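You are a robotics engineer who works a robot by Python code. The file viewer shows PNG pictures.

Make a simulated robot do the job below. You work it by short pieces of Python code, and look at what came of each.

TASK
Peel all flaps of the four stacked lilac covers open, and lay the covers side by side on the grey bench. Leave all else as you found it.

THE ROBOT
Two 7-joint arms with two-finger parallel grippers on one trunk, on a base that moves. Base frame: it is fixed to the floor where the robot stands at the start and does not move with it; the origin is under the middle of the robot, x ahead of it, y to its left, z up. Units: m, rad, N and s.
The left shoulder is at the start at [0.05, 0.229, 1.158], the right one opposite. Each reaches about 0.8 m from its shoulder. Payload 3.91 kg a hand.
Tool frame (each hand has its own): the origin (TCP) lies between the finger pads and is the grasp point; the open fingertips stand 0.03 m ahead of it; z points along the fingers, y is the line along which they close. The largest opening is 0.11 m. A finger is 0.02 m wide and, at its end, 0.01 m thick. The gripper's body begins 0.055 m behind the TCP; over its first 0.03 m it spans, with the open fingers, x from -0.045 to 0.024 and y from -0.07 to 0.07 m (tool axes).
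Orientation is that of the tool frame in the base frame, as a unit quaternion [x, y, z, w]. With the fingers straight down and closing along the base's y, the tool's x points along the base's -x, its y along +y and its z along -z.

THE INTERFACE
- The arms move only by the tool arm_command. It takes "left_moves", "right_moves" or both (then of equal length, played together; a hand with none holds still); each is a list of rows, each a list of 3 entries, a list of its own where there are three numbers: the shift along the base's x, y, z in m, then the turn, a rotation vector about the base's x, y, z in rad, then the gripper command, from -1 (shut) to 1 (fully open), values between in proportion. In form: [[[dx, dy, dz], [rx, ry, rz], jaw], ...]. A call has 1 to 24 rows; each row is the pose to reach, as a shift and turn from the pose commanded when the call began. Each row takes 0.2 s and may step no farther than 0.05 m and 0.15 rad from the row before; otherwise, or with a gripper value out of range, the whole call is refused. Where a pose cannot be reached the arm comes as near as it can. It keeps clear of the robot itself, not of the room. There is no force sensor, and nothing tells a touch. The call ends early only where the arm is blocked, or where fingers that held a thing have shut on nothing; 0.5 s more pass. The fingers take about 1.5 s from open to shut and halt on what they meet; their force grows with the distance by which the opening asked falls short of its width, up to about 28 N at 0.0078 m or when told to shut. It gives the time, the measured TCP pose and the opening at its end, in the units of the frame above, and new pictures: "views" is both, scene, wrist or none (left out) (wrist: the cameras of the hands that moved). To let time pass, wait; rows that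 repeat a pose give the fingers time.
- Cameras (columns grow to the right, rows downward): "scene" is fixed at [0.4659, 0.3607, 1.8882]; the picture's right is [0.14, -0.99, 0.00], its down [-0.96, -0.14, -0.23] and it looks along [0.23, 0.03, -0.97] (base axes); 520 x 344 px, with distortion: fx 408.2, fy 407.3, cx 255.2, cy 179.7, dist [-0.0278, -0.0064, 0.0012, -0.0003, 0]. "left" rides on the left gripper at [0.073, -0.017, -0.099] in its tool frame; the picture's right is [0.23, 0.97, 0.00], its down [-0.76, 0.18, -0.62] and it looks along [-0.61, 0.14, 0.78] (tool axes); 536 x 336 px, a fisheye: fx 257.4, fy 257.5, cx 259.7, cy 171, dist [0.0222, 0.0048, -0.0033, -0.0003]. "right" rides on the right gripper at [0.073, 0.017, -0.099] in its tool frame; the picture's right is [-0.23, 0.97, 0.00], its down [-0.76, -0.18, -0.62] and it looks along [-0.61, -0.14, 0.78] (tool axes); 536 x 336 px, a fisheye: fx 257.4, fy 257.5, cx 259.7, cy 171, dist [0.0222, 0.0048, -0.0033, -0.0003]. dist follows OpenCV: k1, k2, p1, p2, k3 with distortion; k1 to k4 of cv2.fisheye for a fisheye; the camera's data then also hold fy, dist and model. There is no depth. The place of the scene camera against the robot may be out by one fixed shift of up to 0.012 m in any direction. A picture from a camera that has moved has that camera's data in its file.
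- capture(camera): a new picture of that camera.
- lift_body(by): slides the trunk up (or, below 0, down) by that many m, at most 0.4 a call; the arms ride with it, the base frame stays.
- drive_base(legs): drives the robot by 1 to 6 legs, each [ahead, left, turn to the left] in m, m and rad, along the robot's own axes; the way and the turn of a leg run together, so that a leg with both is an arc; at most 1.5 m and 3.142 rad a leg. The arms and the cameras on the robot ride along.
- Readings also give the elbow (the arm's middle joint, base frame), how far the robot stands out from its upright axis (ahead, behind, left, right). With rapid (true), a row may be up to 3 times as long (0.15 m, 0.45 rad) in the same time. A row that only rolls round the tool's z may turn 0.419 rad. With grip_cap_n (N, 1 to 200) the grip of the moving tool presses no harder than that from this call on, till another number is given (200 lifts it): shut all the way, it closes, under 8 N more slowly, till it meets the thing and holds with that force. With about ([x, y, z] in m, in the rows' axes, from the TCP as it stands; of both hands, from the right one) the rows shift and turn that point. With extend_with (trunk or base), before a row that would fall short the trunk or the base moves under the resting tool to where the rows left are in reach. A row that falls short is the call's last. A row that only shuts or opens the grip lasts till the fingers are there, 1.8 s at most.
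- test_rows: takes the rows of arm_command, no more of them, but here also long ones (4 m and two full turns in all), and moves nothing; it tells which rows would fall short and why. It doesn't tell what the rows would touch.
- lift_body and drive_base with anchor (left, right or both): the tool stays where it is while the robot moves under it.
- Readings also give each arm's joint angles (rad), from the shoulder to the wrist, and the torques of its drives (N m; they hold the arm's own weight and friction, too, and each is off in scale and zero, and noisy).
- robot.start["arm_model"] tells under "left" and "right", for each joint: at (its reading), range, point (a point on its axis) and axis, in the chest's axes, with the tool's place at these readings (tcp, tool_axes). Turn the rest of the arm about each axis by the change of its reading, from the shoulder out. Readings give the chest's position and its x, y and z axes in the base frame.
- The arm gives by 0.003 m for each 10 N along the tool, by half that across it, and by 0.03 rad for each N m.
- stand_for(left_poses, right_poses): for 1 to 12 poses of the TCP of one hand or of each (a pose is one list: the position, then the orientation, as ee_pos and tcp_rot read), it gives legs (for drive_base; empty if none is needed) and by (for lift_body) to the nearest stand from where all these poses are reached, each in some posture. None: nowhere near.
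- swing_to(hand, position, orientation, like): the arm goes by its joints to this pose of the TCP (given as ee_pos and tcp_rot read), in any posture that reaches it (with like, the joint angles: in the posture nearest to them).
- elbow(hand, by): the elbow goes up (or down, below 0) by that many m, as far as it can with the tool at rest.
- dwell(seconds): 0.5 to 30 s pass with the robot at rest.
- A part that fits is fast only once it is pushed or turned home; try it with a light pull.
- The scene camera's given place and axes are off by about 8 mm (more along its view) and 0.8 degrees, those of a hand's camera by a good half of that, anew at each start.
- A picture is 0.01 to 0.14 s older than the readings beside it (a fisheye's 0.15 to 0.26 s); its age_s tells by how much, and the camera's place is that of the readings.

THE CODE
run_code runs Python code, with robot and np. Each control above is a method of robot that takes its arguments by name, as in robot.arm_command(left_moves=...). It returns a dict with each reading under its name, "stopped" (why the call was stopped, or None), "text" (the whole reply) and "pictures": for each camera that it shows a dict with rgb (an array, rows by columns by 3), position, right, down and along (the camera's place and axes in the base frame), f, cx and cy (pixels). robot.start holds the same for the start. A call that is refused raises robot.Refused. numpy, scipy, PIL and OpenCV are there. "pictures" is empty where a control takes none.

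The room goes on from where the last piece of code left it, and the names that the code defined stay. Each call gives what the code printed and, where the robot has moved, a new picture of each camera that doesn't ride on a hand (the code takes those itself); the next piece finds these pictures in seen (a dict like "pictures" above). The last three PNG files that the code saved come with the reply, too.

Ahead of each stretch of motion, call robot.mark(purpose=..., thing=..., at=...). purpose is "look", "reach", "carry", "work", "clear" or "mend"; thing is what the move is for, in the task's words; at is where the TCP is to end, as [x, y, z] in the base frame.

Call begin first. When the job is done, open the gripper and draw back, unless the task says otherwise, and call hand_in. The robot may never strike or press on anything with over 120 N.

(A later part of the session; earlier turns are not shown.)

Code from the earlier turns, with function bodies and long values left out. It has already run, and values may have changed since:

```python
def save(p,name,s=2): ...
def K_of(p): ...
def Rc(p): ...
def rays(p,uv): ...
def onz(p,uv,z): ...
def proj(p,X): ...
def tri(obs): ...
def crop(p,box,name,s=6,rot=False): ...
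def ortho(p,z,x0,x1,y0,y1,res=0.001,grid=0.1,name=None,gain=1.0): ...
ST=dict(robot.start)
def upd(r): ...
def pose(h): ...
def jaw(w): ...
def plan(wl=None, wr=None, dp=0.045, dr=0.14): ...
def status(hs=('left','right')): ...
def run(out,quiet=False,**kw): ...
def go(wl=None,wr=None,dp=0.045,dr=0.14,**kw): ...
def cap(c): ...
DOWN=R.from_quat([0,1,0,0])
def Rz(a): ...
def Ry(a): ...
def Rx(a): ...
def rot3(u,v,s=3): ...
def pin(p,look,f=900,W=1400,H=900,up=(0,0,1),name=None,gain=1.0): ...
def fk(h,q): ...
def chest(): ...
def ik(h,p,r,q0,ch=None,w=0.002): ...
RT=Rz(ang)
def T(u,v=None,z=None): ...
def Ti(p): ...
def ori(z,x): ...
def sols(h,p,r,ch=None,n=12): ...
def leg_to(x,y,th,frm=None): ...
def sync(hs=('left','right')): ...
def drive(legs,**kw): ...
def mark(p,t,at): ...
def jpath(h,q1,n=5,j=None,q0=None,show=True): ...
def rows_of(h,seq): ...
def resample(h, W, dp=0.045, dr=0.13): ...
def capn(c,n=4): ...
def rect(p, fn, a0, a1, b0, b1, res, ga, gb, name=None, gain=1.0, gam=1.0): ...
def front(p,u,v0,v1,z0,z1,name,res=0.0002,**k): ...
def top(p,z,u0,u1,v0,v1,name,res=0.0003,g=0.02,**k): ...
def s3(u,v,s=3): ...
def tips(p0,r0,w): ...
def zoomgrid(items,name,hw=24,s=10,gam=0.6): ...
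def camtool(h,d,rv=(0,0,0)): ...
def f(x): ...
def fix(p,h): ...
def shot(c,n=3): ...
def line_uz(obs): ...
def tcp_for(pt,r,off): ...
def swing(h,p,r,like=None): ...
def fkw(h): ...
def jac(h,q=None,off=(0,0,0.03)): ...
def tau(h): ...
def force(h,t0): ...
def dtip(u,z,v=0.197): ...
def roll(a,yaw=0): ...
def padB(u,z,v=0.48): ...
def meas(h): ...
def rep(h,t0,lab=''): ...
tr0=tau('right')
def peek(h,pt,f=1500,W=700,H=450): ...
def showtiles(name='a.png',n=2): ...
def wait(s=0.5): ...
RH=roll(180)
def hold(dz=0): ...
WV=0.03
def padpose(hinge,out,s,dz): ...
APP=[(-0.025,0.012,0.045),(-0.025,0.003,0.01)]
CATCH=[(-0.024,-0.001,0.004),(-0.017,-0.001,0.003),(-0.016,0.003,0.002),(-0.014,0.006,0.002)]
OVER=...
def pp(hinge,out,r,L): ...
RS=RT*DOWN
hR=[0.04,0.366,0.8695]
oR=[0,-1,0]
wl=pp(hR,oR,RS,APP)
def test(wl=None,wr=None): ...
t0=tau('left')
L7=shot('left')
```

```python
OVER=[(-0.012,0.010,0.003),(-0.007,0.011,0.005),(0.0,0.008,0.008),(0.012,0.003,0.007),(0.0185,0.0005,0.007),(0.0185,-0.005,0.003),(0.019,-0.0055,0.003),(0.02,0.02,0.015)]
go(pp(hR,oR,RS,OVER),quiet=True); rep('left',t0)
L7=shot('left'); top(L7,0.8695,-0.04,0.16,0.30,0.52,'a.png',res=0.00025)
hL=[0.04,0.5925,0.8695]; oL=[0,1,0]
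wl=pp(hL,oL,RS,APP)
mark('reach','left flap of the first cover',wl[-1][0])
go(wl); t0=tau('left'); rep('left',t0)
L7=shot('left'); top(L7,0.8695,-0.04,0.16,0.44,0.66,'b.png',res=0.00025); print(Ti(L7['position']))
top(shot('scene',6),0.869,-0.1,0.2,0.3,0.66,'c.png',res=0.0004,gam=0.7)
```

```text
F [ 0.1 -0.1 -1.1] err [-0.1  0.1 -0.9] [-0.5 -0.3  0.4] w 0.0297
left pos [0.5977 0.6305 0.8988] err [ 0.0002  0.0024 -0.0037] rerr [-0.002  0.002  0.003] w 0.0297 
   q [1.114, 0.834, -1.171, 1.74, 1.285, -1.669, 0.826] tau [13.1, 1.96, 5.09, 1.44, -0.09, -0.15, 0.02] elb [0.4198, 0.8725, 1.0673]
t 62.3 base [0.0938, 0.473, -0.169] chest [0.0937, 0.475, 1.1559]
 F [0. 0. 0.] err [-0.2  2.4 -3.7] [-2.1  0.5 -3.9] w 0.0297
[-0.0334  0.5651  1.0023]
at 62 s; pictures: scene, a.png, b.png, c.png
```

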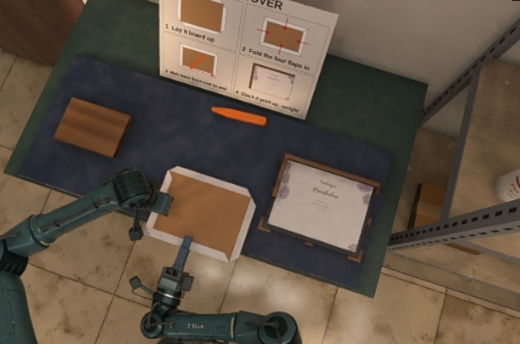

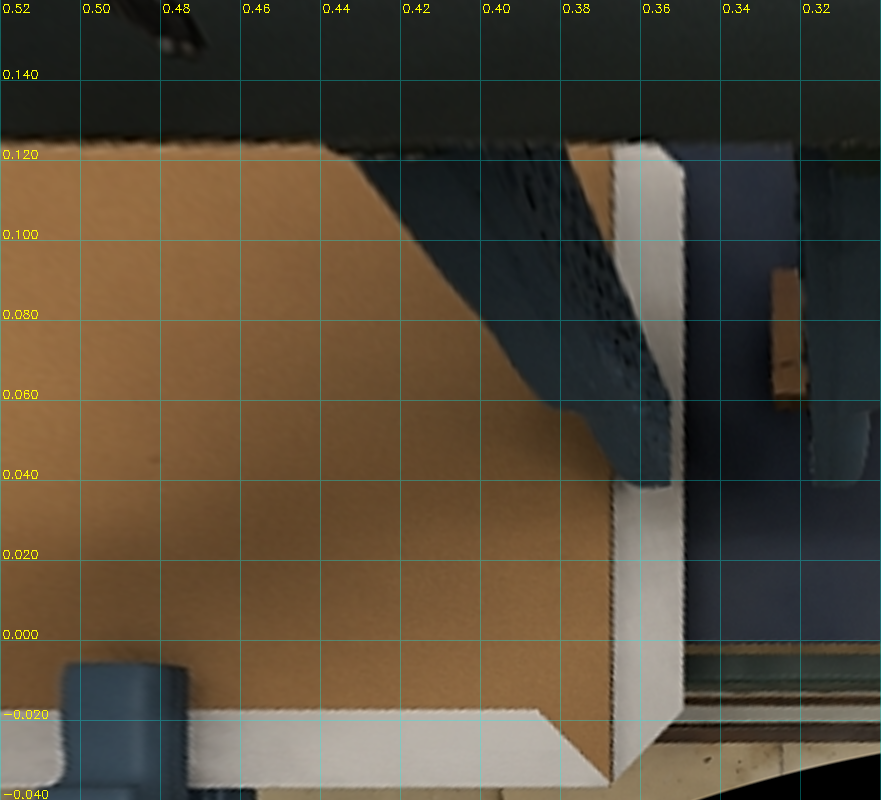

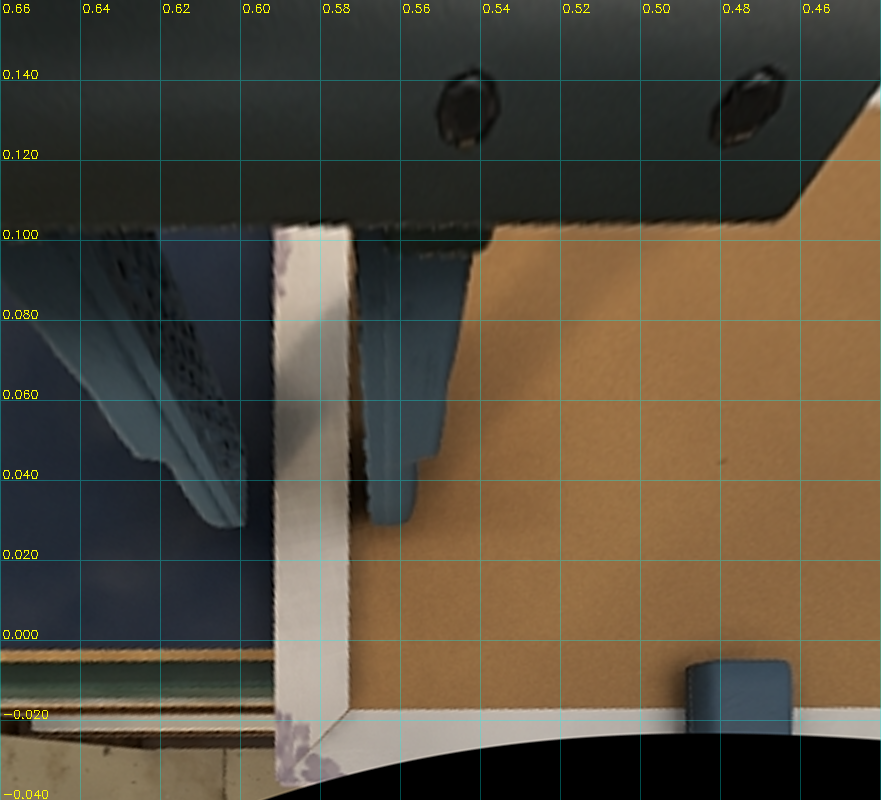

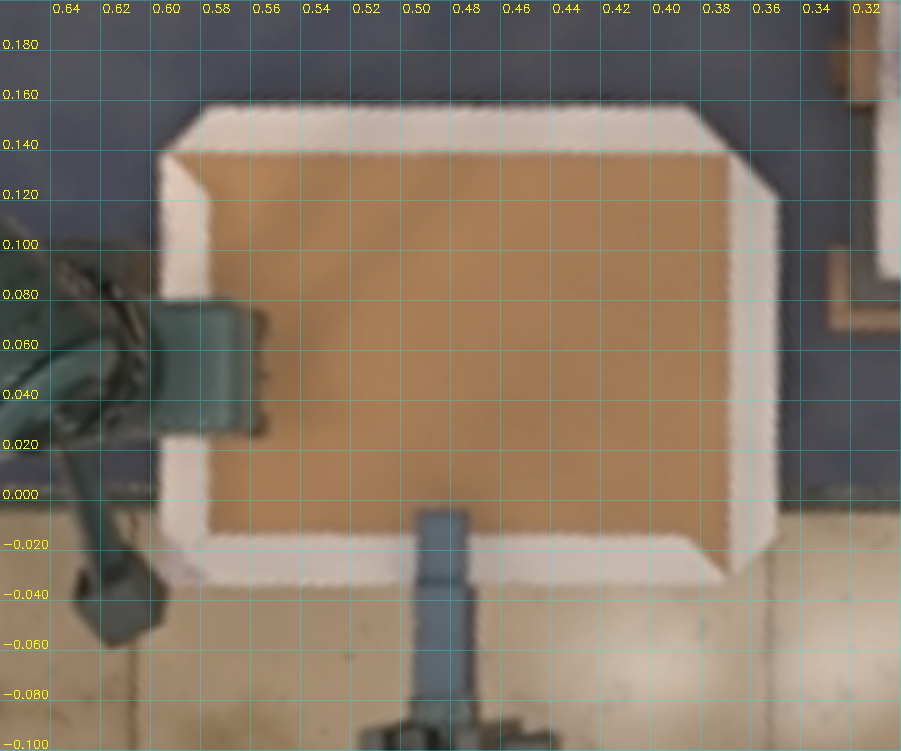

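```python
rep('right',tr0); wait(0.5); rep('left',t0); rep('right',tr0); print(ST['chest position'])
R7=shot('right'); front(R7,0.14,0.40,0.56,0.84,0.90,'c.png',res=0.00012)
```

```text
F [-0.6  0.  -3. ] err [-0.5  1.5 -1.8] [-2.   0.1 -2. ] w 0.0023
 F [ 0.3  0.6 -0.2] err [-0.2  2.2 -3.7] [-2.1  0.8 -4.5] w 0.0301
 F [-1.5 -0.4 -2.9] err [-0.3  1.3 -1.7] [-2.2 -0.  -2.1] w 0.0023
[0.0938, 0.475, 1.1559]
at 63 s; pictures: scene, c.png
```

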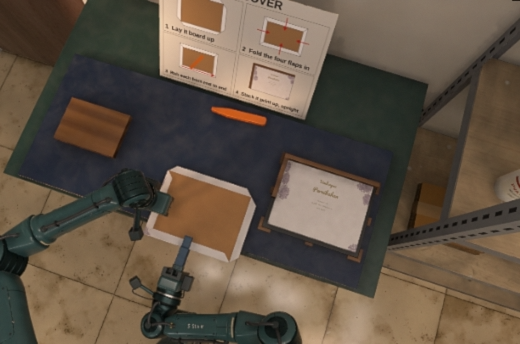

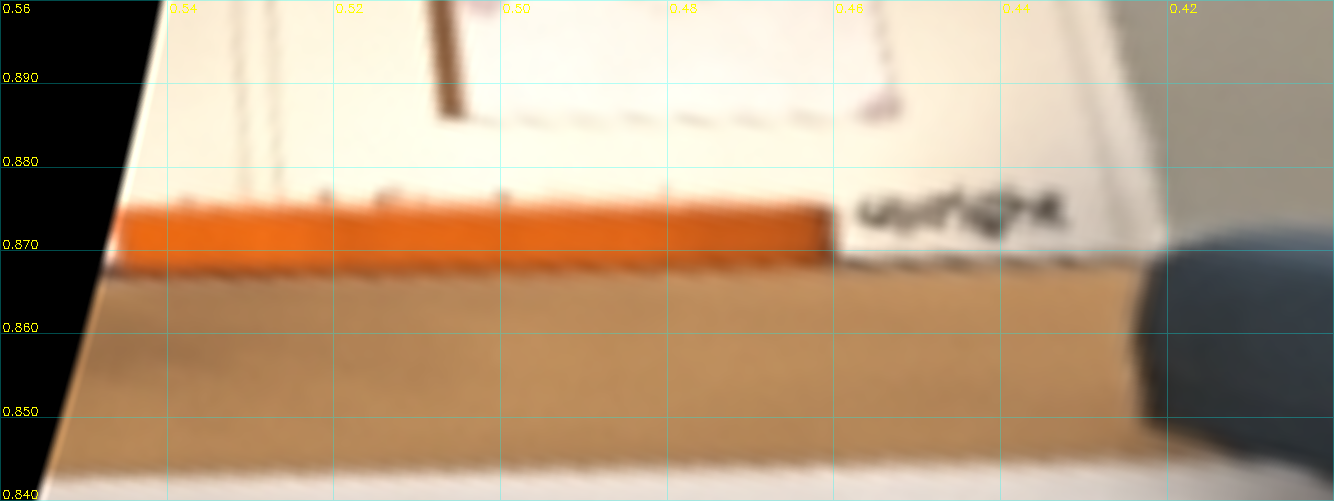

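```python
hL=[0.04,0.591,0.8725]
mark('work','left flap of the first cover',padpose(hL,oL,0.02,0.02))
go(pp(hL,oL,RS,CATCH+OVER[:2]),quiet=True); rep('left',t0); rep('right',tr0)
L7=shot('left'); top(L7,0.868,-0.04,0.16,0.44,0.66,'b.png',res=0.00025); print(Ti(L7['position']),ST['chest position'])
```

```text
F [ 0.1  0.1 -1.8] err [-0.6  0.6 -0. ] [-0.9 -1.1 -1. ] w 0.0302
 F [-0.2  0.  -0.4] err [-0.6 -0.7  0. ] [-1.7 -0.1 -1.6] w 0.0023
[-0.0329  0.5804  1.0167] [0.0938, 0.475, 1.1559]
at 66 s; pictures: scene, b.png
```

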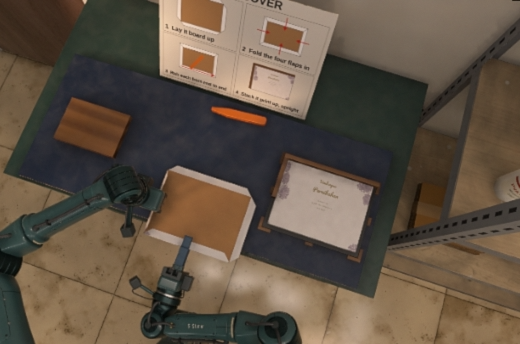

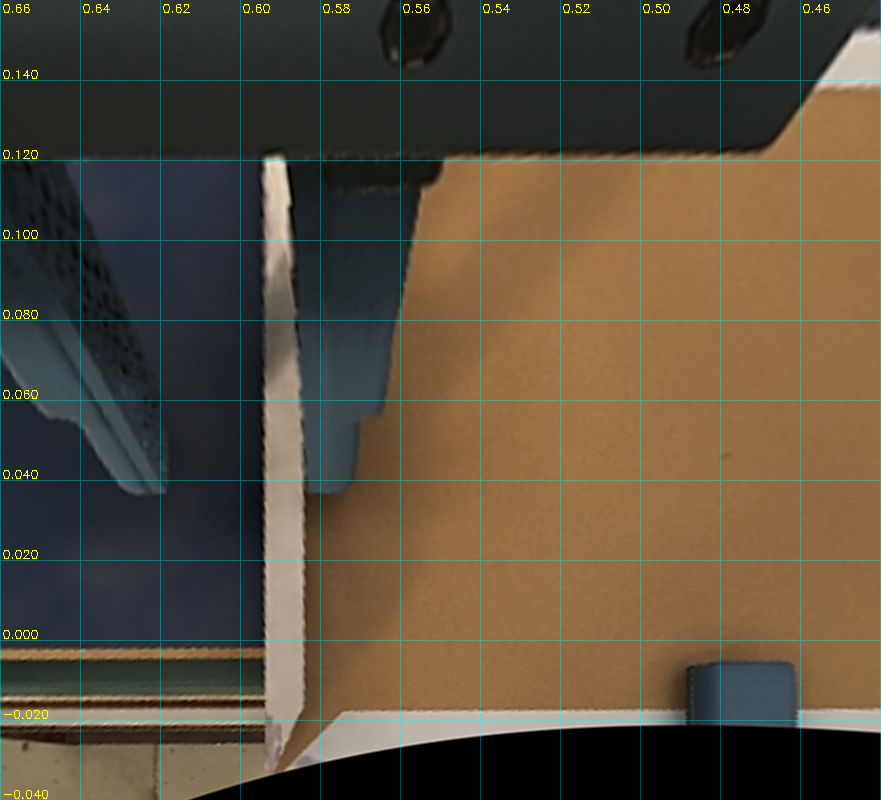

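```python
hL=[0.04,0.5925,0.870]
go(pp(hL,oL,RS,OVER[2:]),quiet=True); rep('left',t0); rep('right',tr0)
L7=shot('left'); top(L7,0.869,-0.04,0.16,0.44,0.66,'b.png',res=0.00025)
RG=RT*Rx(-90)*DOWN
HO=np.array([-0.01,0.46,0.955])
wl=[(T(0.05,0.64,0.955),RT*Rx(-35)*DOWN,jaw(0.04)),(T(0.075,0.645,0.954),RG,jaw(0.04))]
wr=[(T(-0.028,0.47,0.89),RH,-1),(T(HO),RH,-1)]
test(wl+[(T(0.075,0.572,0.954),RG,jaw(0.03))],wr+[wr[-1]])
```

```text
F [ 0.1  0.2 -2. ] err [ 1.5  0.3 -0.7] [ 0.9  0.3 -1.7] w 0.0302
 F [ 0.1 -0.1 -0.1] err [-0.6 -0.8 -0.1] [-1.2 -0.3 -1.8] w 0.0023
every row is in reach
at 68 s; pictures: scene, b.png
```

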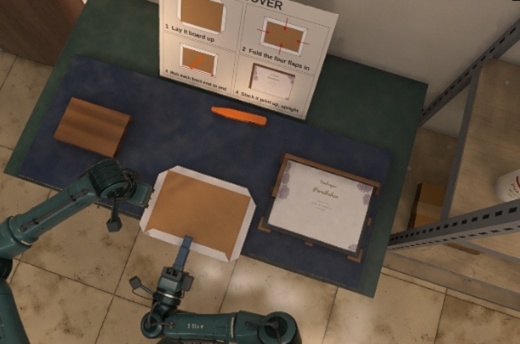

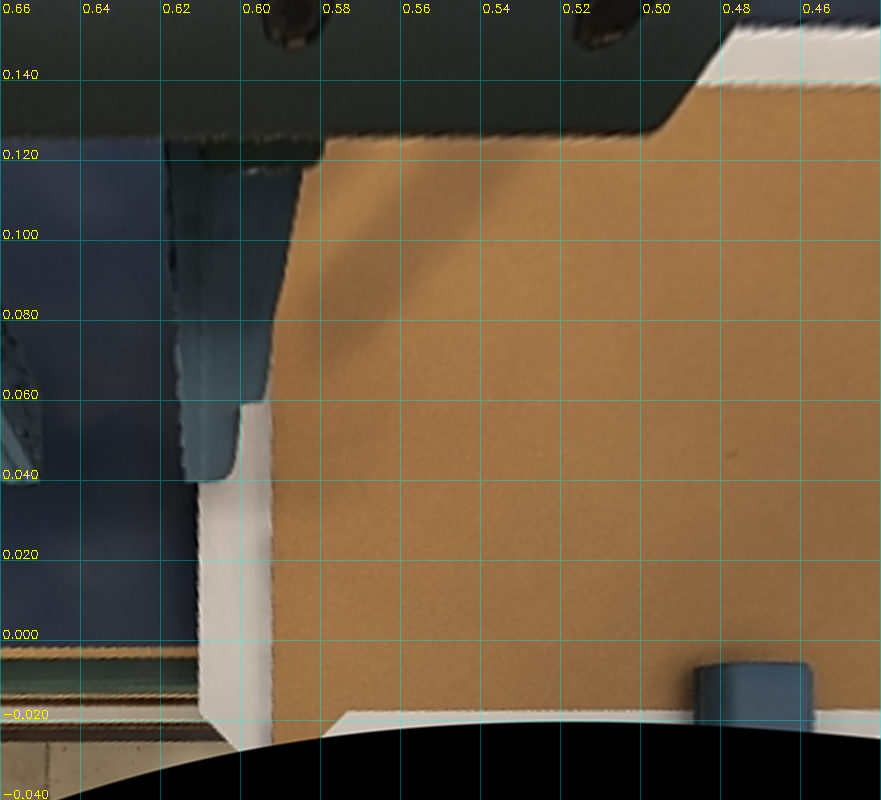

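```python
HO=np.array([-0.01,0.46,0.97])
wl=[(T(0.05,0.64,0.965),RT*Rx(-35)*DOWN,jaw(0.035)),(T(0.075,0.637,0.969),RG,jaw(0.035))]
wr=[(T(-0.028,0.47,0.89),RH,-1),(T(HO),RH,-1)]
assert test(wl+[(T(0.075,0.572,0.969),RG,jaw(0.03))],wr+[wr[-1]])
mark('reach','left edge of the first cover',T(0.075,0.572,0.969))
go(wl,wr); rep('left',t0); rep('right',tr0)
L8=shot('left')
def side(p,v,u0,u1,z0,z1,name,res=0.0002,**k): return rect(p,lambda a,b:T(np.c_[a,np.full(len(a),v),b]),u1,u0,z1,z0,res,0.02,0.01,name,**k)
pin(L8,T(0.07,0.56,0.969),f=700,W=1300,H=600,name='a.png',gain=1.2); print(Ti(L8['position']))
side(L8,0.5725,0.0,0.19,0.94,1.0,'b.png',res=0.00015)
top(shot('scene',6),0.969,-0.1,0.22,0.28,0.72,'c.png',res=0.0005,gam=0.7)
```

```text
every row is in reach
left pos [0.6404 0.6766 0.9693] err [-0.0011  0.001   0.0003] rerr [ 0.001 -0.004  0.   ] w 0.036 
   q [0.74, 0.826, -0.641, 0.998, 2.564, -1.634, -0.091] tau [13.92, 7.38, 4.59, 3.16, 0.92, -0.05, 0.06] elb [0.3768, 0.8797, 1.0064]
right pos [0.524  0.5152 0.9703] err [-0.0027 -0.0012  0.0003] rerr [-0.    -0.    -0.003] w 0.0023 
   q [1.1, -0.138, -1.848, 1.712, -0.447, -1.948, -3.011] tau [15.13, -2.83, 4.61, 1.36, -1.17, -0.16, 0.12] elb [0.3806, 0.2561, 1.0163]
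t 71.0 base [0.0938, 0.473, -0.169] chest [0.0944, 0.4746, 1.1585]
 F [-0.  -2.2 -3.8] err [-1.3  0.8  0.3] [0.1 1.1 0.7] w 0.036
 F [-4.1 -0.8 -0.7] err [-2.4 -1.6  0.3] [-2.2 -0.9  0.6] w 0.0023
[0.002  0.7406 0.987 ]
at 71 s; pictures: scene, a.png, b.png, c.png
```

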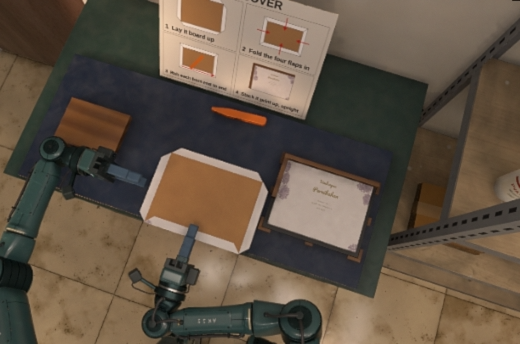

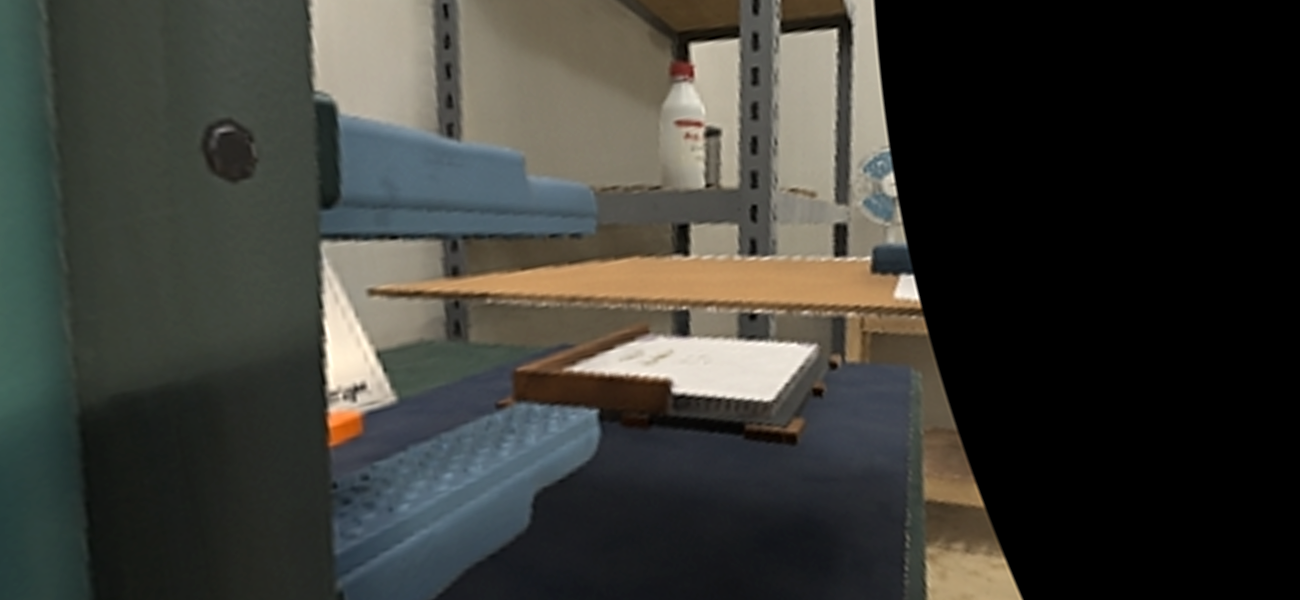

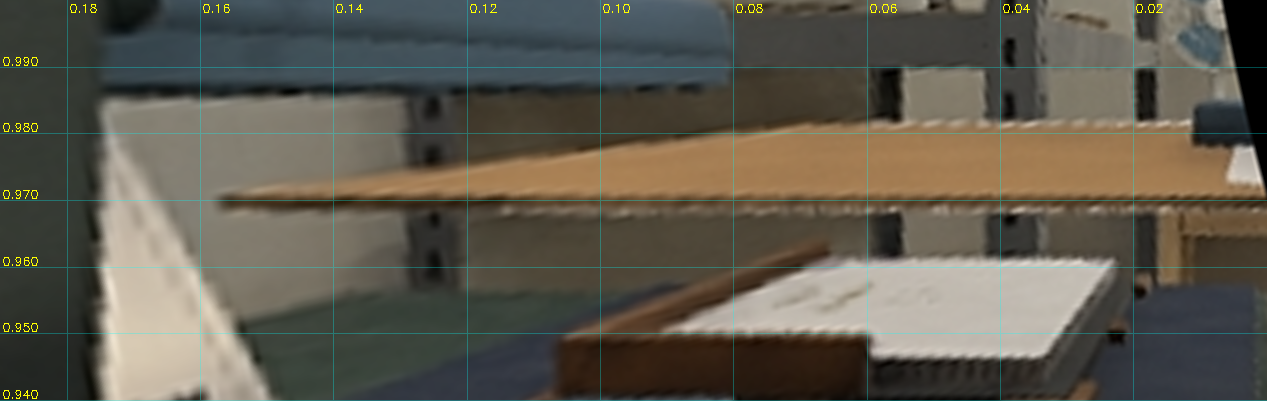

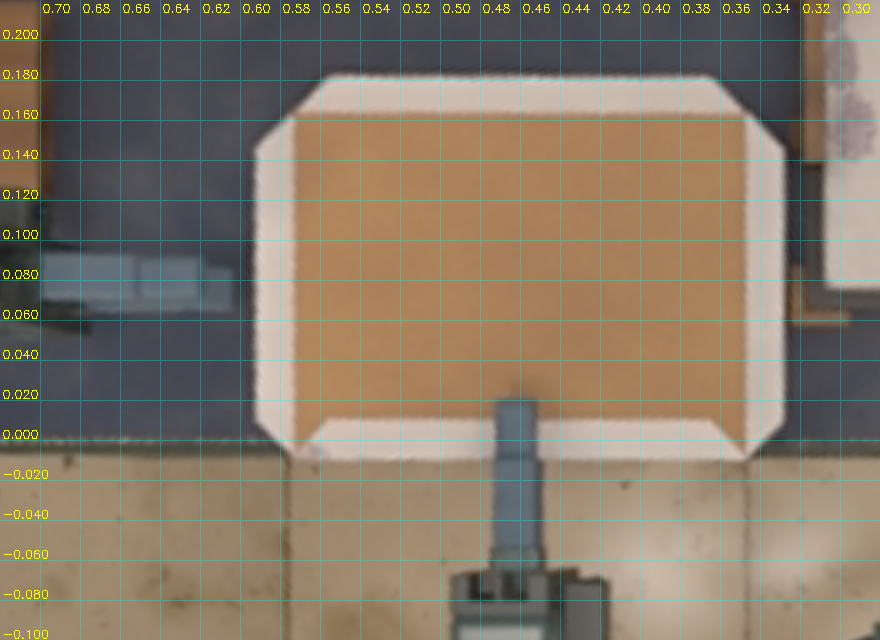

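```python
LG=T(0.074,0.567,0.9695)
go(wl=[(LG,RG,jaw(0.02),0.025),(None,None,-1)])
def pitchR(a): return RT*Ry(a)*RT.inv()*RH
RF=pitchR(90); print(RT.inv().apply(RF.apply(np.eye(3))))
hF=[-0.012,0.48,0.971]; oF=[-1,0,0]
wr=[(None,None,jaw(WV)),(T(-0.05,0.465,0.975),pitchR(15),None,0.02),(T(-0.04,0.475,1.015),pitchR(50),None)]+pp(hF,oF,RF,APP)
ok=test(wr=wr+pp(hF,oF,RF,CATCH+OVER))
```

```text
left pos [0.6279 0.6066 0.9712] err [-0.0003 -0.0003  0.0017] rerr [ 0.004 -0.005 -0.002] w 0.0019 
   q [0.658, 0.757, -0.572, 1.211, 2.473, -1.45, -0.002] tau [15.01, 6.65, 5.65, 4.09, 1.59, -0.05, 0.06] elb [0.3696, 0.8683, 0.9852]
t 72.7 base [0.0938, 0.473, -0.169] chest [0.0945, 0.4747, 1.1583]
[[ 0.  1.  0.]
 [ 1. -0. -0.]
 [-0.  0. -1.]]
right hand would fall short: row 2, 3, 4, 5, 6, 7, 8, 9, 10, 11, 12, 13, 14, 15, 16, 17 (row 2: joint 6, 7 at its end (1 is at the shoulder); short by 0.018 m and 0.105 rad; another posture of the arm reaches the last pose; with extend_with the robot looks for a place from which the rows are in reach)
at 73 s; pictures: scene
```

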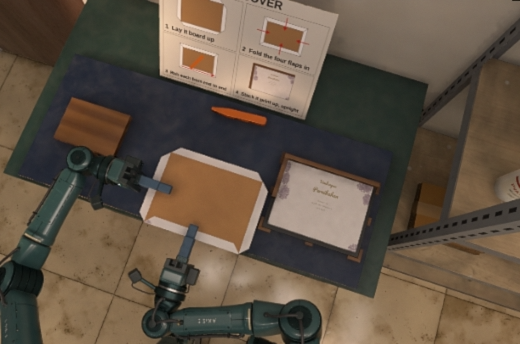

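```python
RF=RT*Rz(90)*DOWN
tgF=padpose(hF,oF,-0.025,0.02)
q1,e,pts=ik('right',tgF,RF,[1.4,0,-1.6,1.2,-1.5,-1.5,-1.2]); print(q1,e,Ti(pts[3]))
w1=(T(-0.052,0.465,0.972),roll(175,10),None,0.02)
qa,e,pts=ik('right',w1[0],w1[1],ST['right_joint angles']); print(qa,e)
W=jpath('right',q1,6,q0=qa)
sols('right',tgF,RF,None,8)
```

```text
[ 1.34   -0.2675 -1.0808  1.1963  1.1294 -1.9771 -0.2509] 7.648276605059669e-05 [-0.0887  0.2143  1.1002]
[ 1.1028 -0.1014 -1.9084  1.8741 -0.4928 -1.9134 -2.9403] 2.714738685894235e-06
[-0.009  0.461  0.969] z [ 0.98  0.01 -0.19] elb [-0.1   0.17  1.03]
[0.02  0.455 0.968] z [ 0.91 -0.13 -0.4 ] elb [-0.1   0.18  1.04]
[0.034 0.452 0.969] z [ 0.76 -0.2  -0.62] elb [-0.09  0.19  1.06]
[0.033 0.455 0.976] z [ 0.55 -0.21 -0.81] elb [-0.09  0.2   1.07]
[0.019 0.465 0.992] z [ 0.29 -0.13 -0.95] elb [-0.09  0.21  1.09]
[-0.002  0.48   1.021] z [ 0.  0. -1.] elb [-0.09  0.21  1.1 ]
0 [ 1.34 -0.27 -1.08  1.2   1.13 -1.98 -0.25] elb [-0.09  0.21  1.1 ]
1 [ 1.34 -0.27 -1.08  1.2  -2.01  1.98  2.89] elb [-0.09  0.21  1.1 ]
2 [ 1.34 -0.27 -1.08  1.2   1.13 -1.98 -0.25] elb [-0.09  0.21  1.1 ]
3 [ 1.34 -0.27 -1.08  1.2  -2.01  1.98  2.89] elb [-0.09  0.21  1.1 ]
4 [ 1.34 -0.27 -1.08  1.2   1.13 -1.98 -0.25] elb [-0.09  0.21  1.1 ]
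5 [ 1.34 -0.27 -1.08  1.2   1.13 -1.98 -0.25] elb [-0.09  0.21  1.1 ]
at 73 s; pictures: none, as the robot has not moved
```

```python
RF=RT*Rz(90)*Ry(-15)*DOWN
def ppF(hinge,L): return [(tcp_for(T(np.array(hinge)+np.array([-(s+WV/2),0,dz])),RF,[0.0095,0,0.03]),RF,jaw(WV),d) for s,dz,d in L]
hF=[-0.012,0.48,0.9725]
tgF=ppF(hF,[(-0.02,0.02,0.04)])[0][0]
q1,e,pts=ik('right',tgF,RF,q1); print(q1,e,Ti(tgF))
W=jpath('right',q1,6,q0=qa)
pos=[(-0.055,0.465,0.985),(-0.053,0.466,1.0),(-0.046,0.468,1.012),(-0.035,0.472,1.02),(-0.021,0.477,1.024)]
TURN=[(T(*p),w[1],None) for p,w in zip(pos,W)]+[(tgF,RF,None)]
wr=[w1]+TURN+ppF(hF,APP)
if test(wr=wr+ppF(hF,CATCH+OVER)):
    mark('reach','front flap of the first cover',wr[-1][0])
    go(wr=[(None,None,jaw(WV))]+wr); tr0=tau('right'); t0=tau('left'); rep('right',tr0); rep('left',t0)
    R8=shot('right'); top(R8,0.9725,-0.06,0.12,0.40,0.62,'a.png',res=0.00025)
    L8=shot('left'); side(L8,0.49,-0.03,0.1,0.95,1.01,'b.png',res=0.00012)
```

```text
[ 1.2238 -0.1557 -0.9871  1.4103  1.1272 -1.8411 -0.2188] 8.287327546208127e-06 [-0.007   0.4814  1.0239]
[-0.014  0.461  0.967] z [ 0.98  0.04 -0.22] elb [-0.1   0.17  1.02]
[0.01  0.457 0.962] z [ 0.89 -0.05 -0.45] elb [-0.1   0.17  1.03]
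[0.021 0.456 0.962] z [ 0.74 -0.07 -0.67] elb [-0.1   0.17  1.04]
[0.019 0.461 0.969] z [ 0.52 -0.03 -0.85] elb [-0.09  0.18  1.05]
[0.009 0.47  0.989] z [ 0.27  0.09 -0.96] elb [-0.09  0.18  1.06]
[-0.007  0.481  1.024] z [-0.    0.26 -0.97] elb [-0.09  0.18  1.07]
right hand would fall short: row 4, 5, 6, 7, 8, 9, 10, 11, 12, 13, 14, 15, 16, 17, 18, 19, 20, 21 (row 4: the arm would meet the robot's body; short by 0.009 m and 0.401 rad; another posture of the arm reaches the last pose; with extend_with the robot looks for a place from which the rows are in reach)
at 73 s; pictures: scene
```

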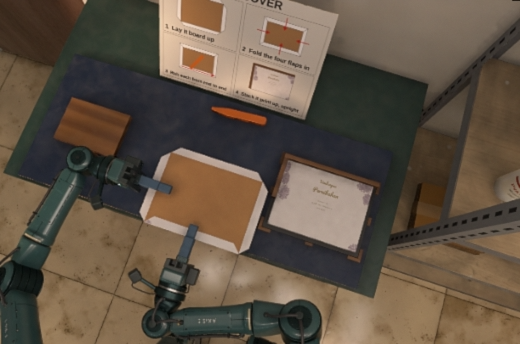

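```python
def mkturn(hF,dv=0.0,yw=0.3):
    tgF=ppF(hF,[(-0.02,0.02,0.04)])[0][0]; out=[]
    for i,(p,w) in enumerate(zip(pos,W)):
        z=RT.inv().apply(w[1].apply([0,0,1])); x=RT.inv().apply(w[1].apply([1,0,0])); z[1]=yw
        out.append((T(np.array(p)+[0,dv,0]),RT*ori(z,x),None))
    return out+[(tgF,RF,None)]
for dv,yw in((0,0.3),(0,0.45),(-0.02,0.45)):
    TURN=mkturn(hF,dv,yw); q=qa
    for w in TURN:
        q,e,pts=ik('right',w[0],w[1],q); print(q.round(2),round(e,4),Ti(pts[5]).round(2))
    test(wr=[w1]+TURN+ppF(hF,APP+CATCH+OVER))
```

```text
[ 0.98  0.   -1.67  2.03 -0.39 -1.74 -2.66] 0.0 [-0.23  0.41  1.02]
[ 0.79 -0.05 -1.36  2.07 -0.25 -1.76 -2.4 ] 0.0 [-0.22  0.41  1.08]
[ 0.62 -0.23 -1.06  2.02 -0.15 -1.86 -2.15] 0.0 [-0.18  0.41  1.13]
[ 0.81 -0.25 -0.94  1.88  0.25 -1.98 -1.47] 0.0001 [-0.13  0.42  1.17]
[ 0.98 -0.23 -0.87  1.68  0.64 -1.98 -0.8 ] 0.0 [-0.07  0.42  1.2 ]
[ 1.1  -0.25 -0.83  1.41  0.91 -1.98 -0.31] 0.0 [-0.01  0.43  1.21]
every row is in reach
[ 1.01  0.09 -1.68  2.09 -0.37 -1.6  -2.61] 0.0 [-0.22  0.39  1.02]
[ 0.82  0.04 -1.37  2.12 -0.16 -1.61 -2.34] 0.0 [-0.21  0.39  1.08]
[ 0.66 -0.13 -1.06  2.08  0.   -1.74 -2.09] 0.0 [-0.17  0.39  1.13]
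[ 0.57 -0.36 -0.78  1.95  0.06 -1.91 -1.78] 0.0 [-0.13  0.39  1.17]
[ 0.8  -0.31 -0.72  1.75  0.47 -1.98 -1.  ] 0.0001 [-0.07  0.4   1.19]
[ 1.1  -0.25 -0.82  1.41  0.91 -1.98 -0.31] 0.0 [-0.01  0.43  1.21]
every row is in reach
[ 1.02  0.15 -1.69  2.15 -0.37 -1.59 -2.6 ] 0.0 [-0.22  0.37  1.02]
[ 0.83  0.1  -1.37  2.19 -0.14 -1.62 -2.33] 0.0 [-0.21  0.37  1.08]
[ 0.67 -0.06 -1.05  2.14  0.05 -1.75 -2.08] 0.0 [-0.17  0.37  1.13]
[ 0.6  -0.28 -0.78  2.01  0.14 -1.93 -1.74] 0.0 [-0.13  0.37  1.17]
[ 0.82 -0.22 -0.73  1.81  0.56 -1.98 -0.96] 0.0 [-0.07  0.38  1.19]
[ 1.1  -0.25 -0.82  1.41  0.91 -1.98 -0.31] 0.0 [-0.01  0.43  1.21]
every row is in reach
at 73 s; pictures: scene
```

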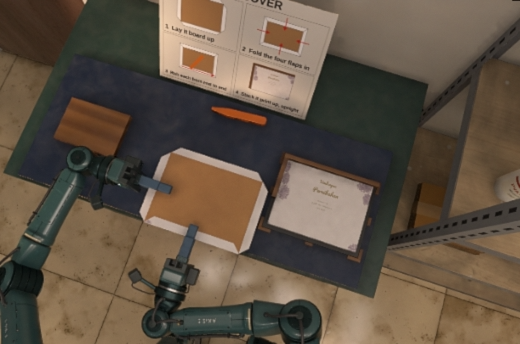

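```python
TURN=mkturn(hF,0,0.38)
wr=[w1]+TURN+ppF(hF,APP)
if test(wr=wr+ppF(hF,CATCH+OVER)):
    mark('reach','front flap of the first cover',wr[-1][0])
    go(wr=[(None,None,jaw(WV))]+wr); tr0=tau('right'); t0=tau('left'); rep('right',tr0); rep('left',t0)
    R8=shot('right'); top(R8,0.9725,-0.06,0.12,0.40,0.62,'a.png',res=0.00025)
    L8=shot('left'); side(L8,0.49,-0.03,0.1,0.95,1.01,'b.png',res=0.00012); print(Ti(R8['position']))
```

```text
every row is in reach
right pos [0.5354 0.5376 1.0059] err [-0.0029  0.0016 -0.001 ] rerr [-0.003 -0.002  0.001] w 0.0303 
   q [1.075, -0.234, -0.852, 1.408, 0.904, -1.943, -0.323] tau [18.13, -2.5, 3.36, 2.55, 0.03, 0.24, 0.11] elb [0.387, 0.2798, 1.0266]
t 81.1 base [0.0938, 0.473, -0.169] chest [0.0944, 0.4747, 1.158]
 F [0. 0. 0.] err [-3.1  1.  -1. ] [-2.4 -0.4 -0.5] w 0.0303
 F [0. 0. 0.] err [0.8 0.5 2.7] [ 0.6 -0.6  3.3] w 0.0019
[-0.0247  0.3932  1.079 ]
at 81 s; pictures: scene, a.png, b.png
```

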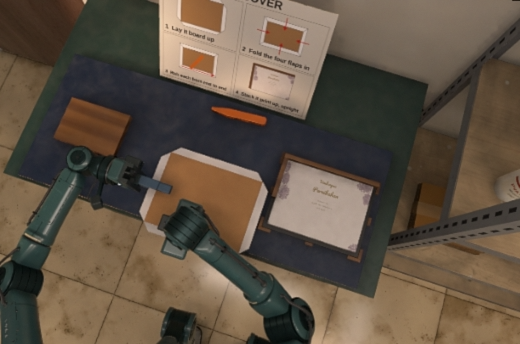

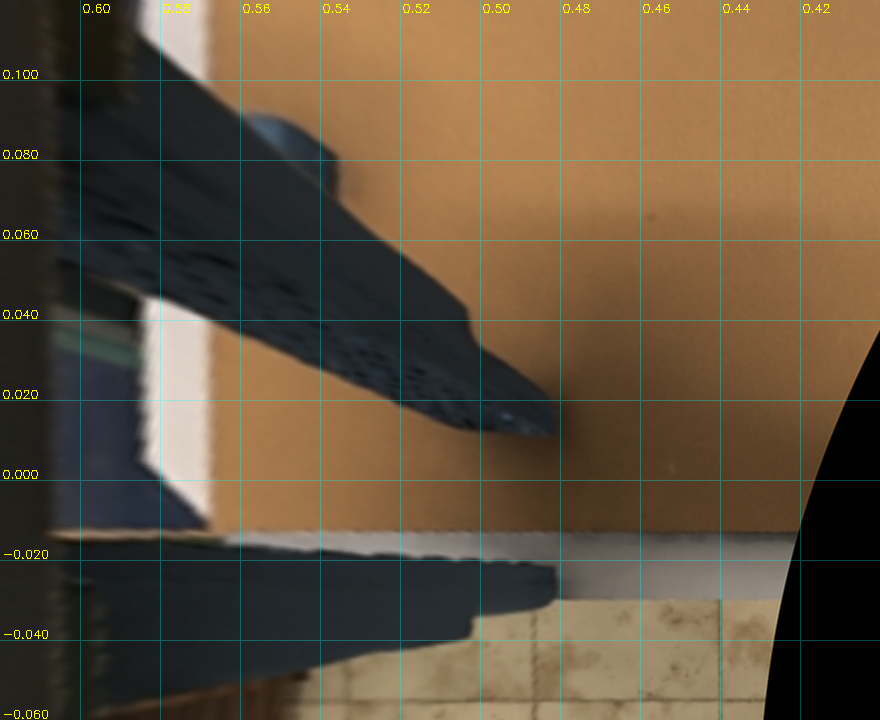

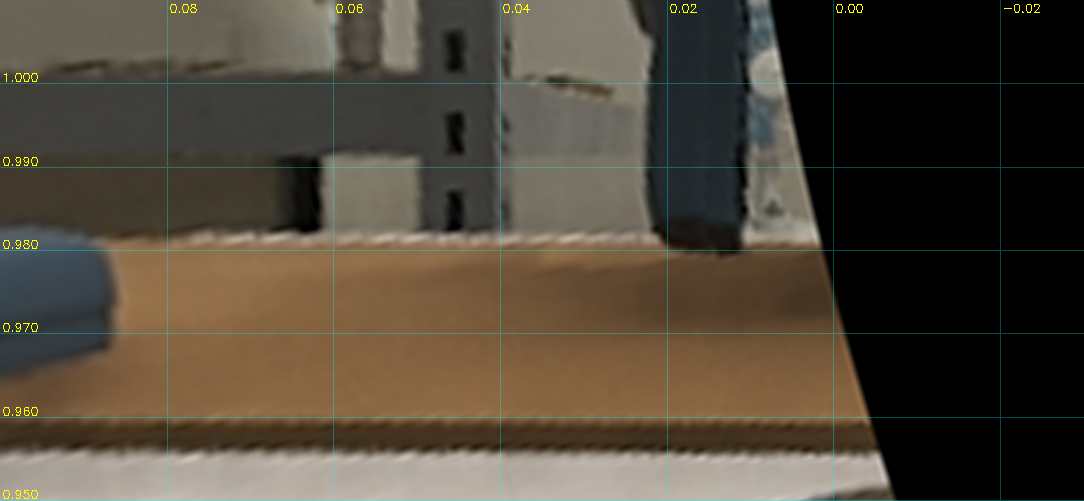

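```python
S8=shot('scene',8); top(S8,0.972,-0.1,0.22,0.28,0.72,'c.png',res=0.0004,gam=0.7)
crop(R8,(0,0,536,336),'a.png',3,True)
pin(L8,T(0.05,0.5,0.969),f=600,W=1300,H=700,name='b.png',gain=1.2)
```

```text
at 81 s; pictures: c.png, a.png, b.png
```

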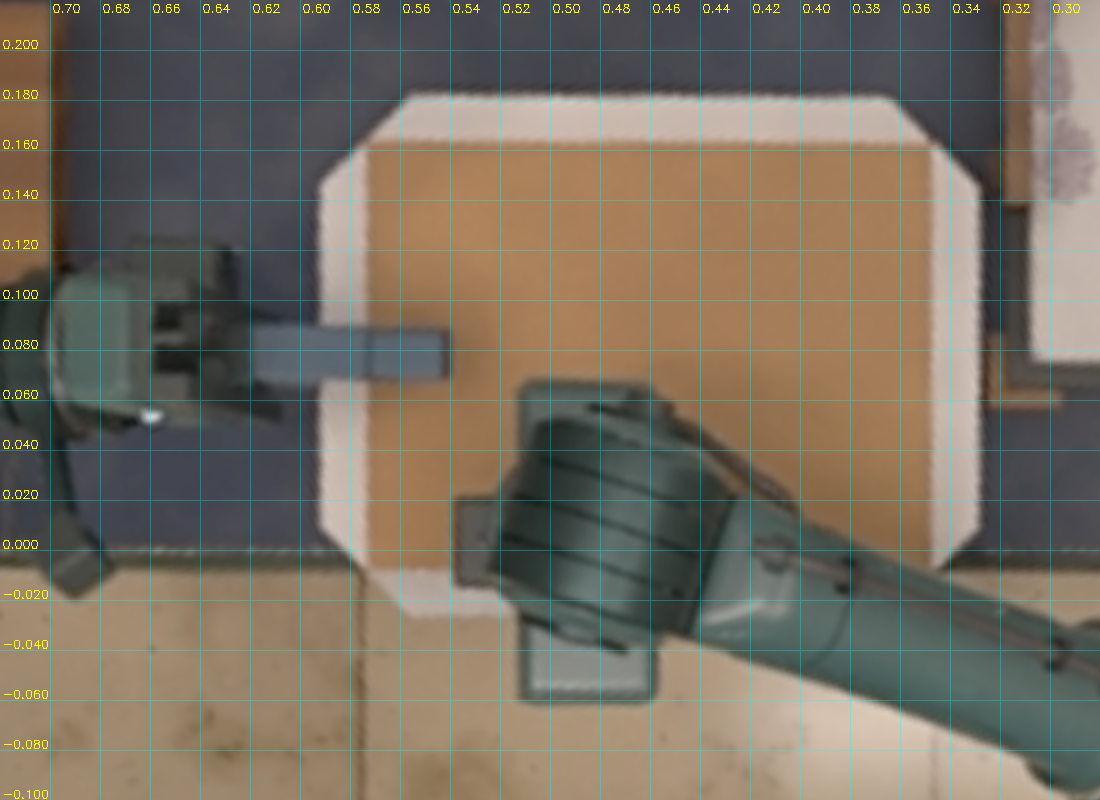

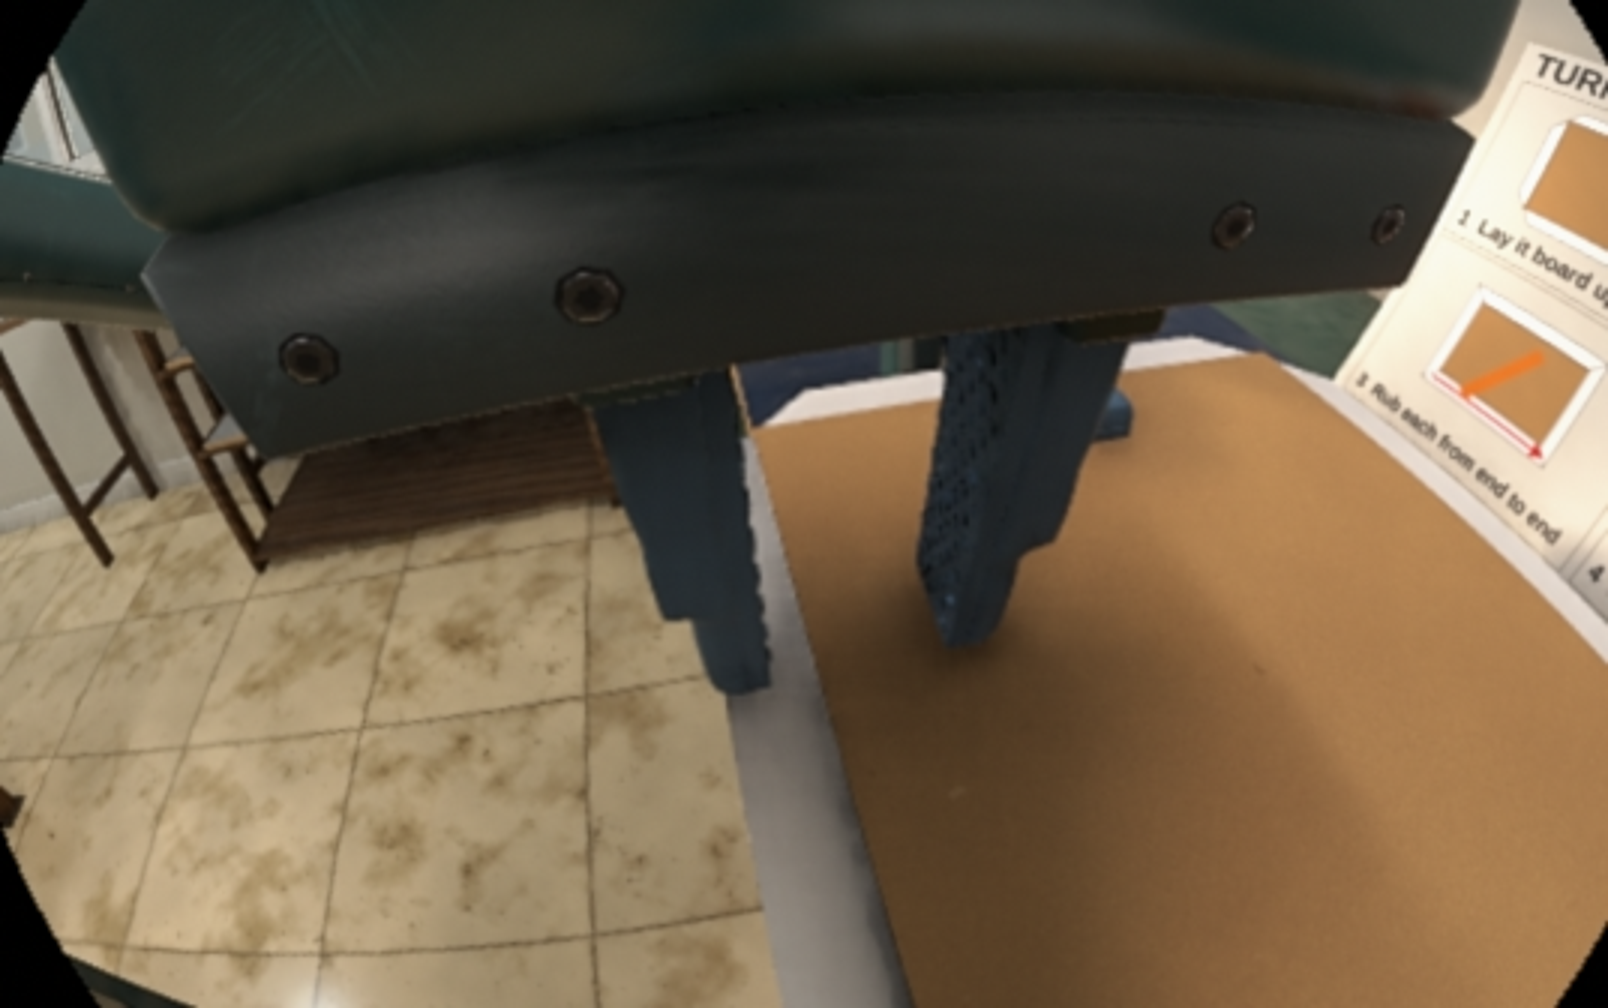

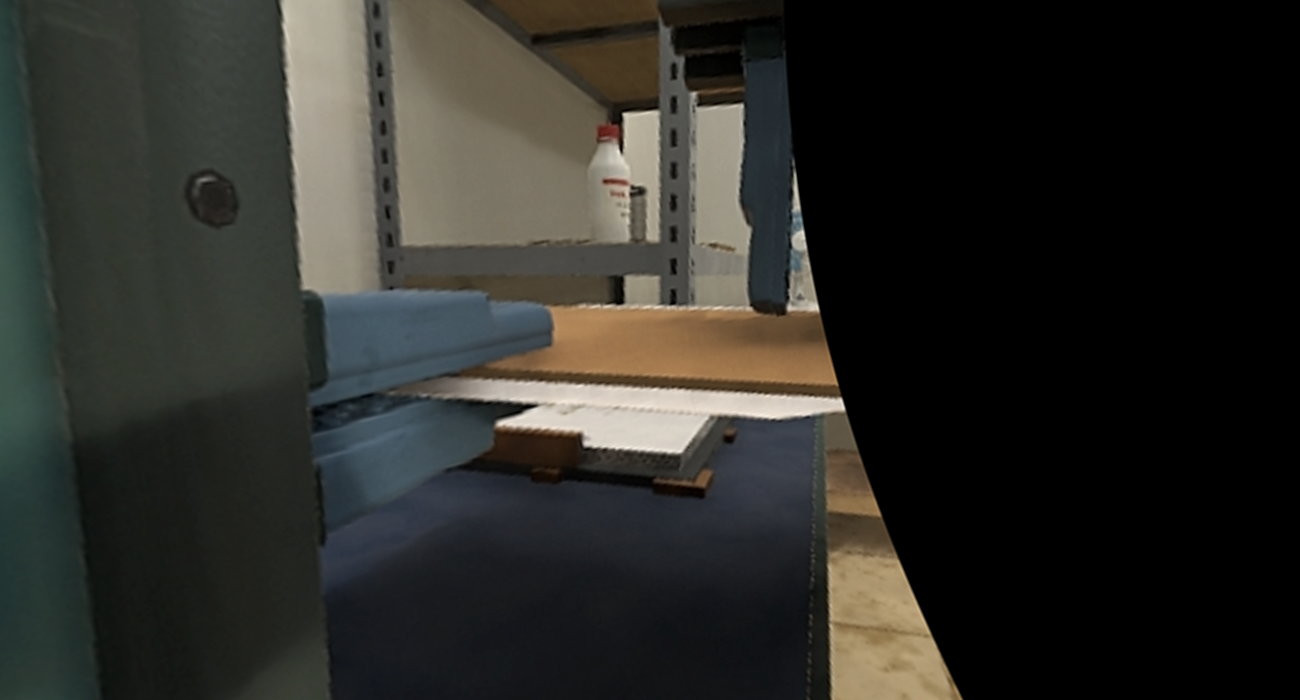

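```python
hF=[-0.0105,0.48,0.973]
mark('work','front flap of the first cover',ppF(hF,OVER)[-1][0])
go(wr=ppF(hF,[(0.0,0.004,0.009)]+OVER[3:]+[(0.02,0.035,0.008)]),quiet=True); rep('right',tr0); rep('left',t0)
R9=shot('right'); top(R9,0.972,-0.06,0.12,0.40,0.62,'a.png',res=0.00025); print(Ti(R9['position']))
crop(R9,(0,0,536,336),'b.png',3,True)
```

```text
F [-1.1  1.5 -3.6] err [-2.1 -1.2  1.1] [-1.5 -1.6  0.4] w 0.0303
 F [-0.2  0.6  0.3] err [1.1 0.8 2.4] [0.8 0.2 3.3] w 0.0019
[-0.0661  0.3912  1.1115]
at 84 s; pictures: scene, a.png, b.png
```

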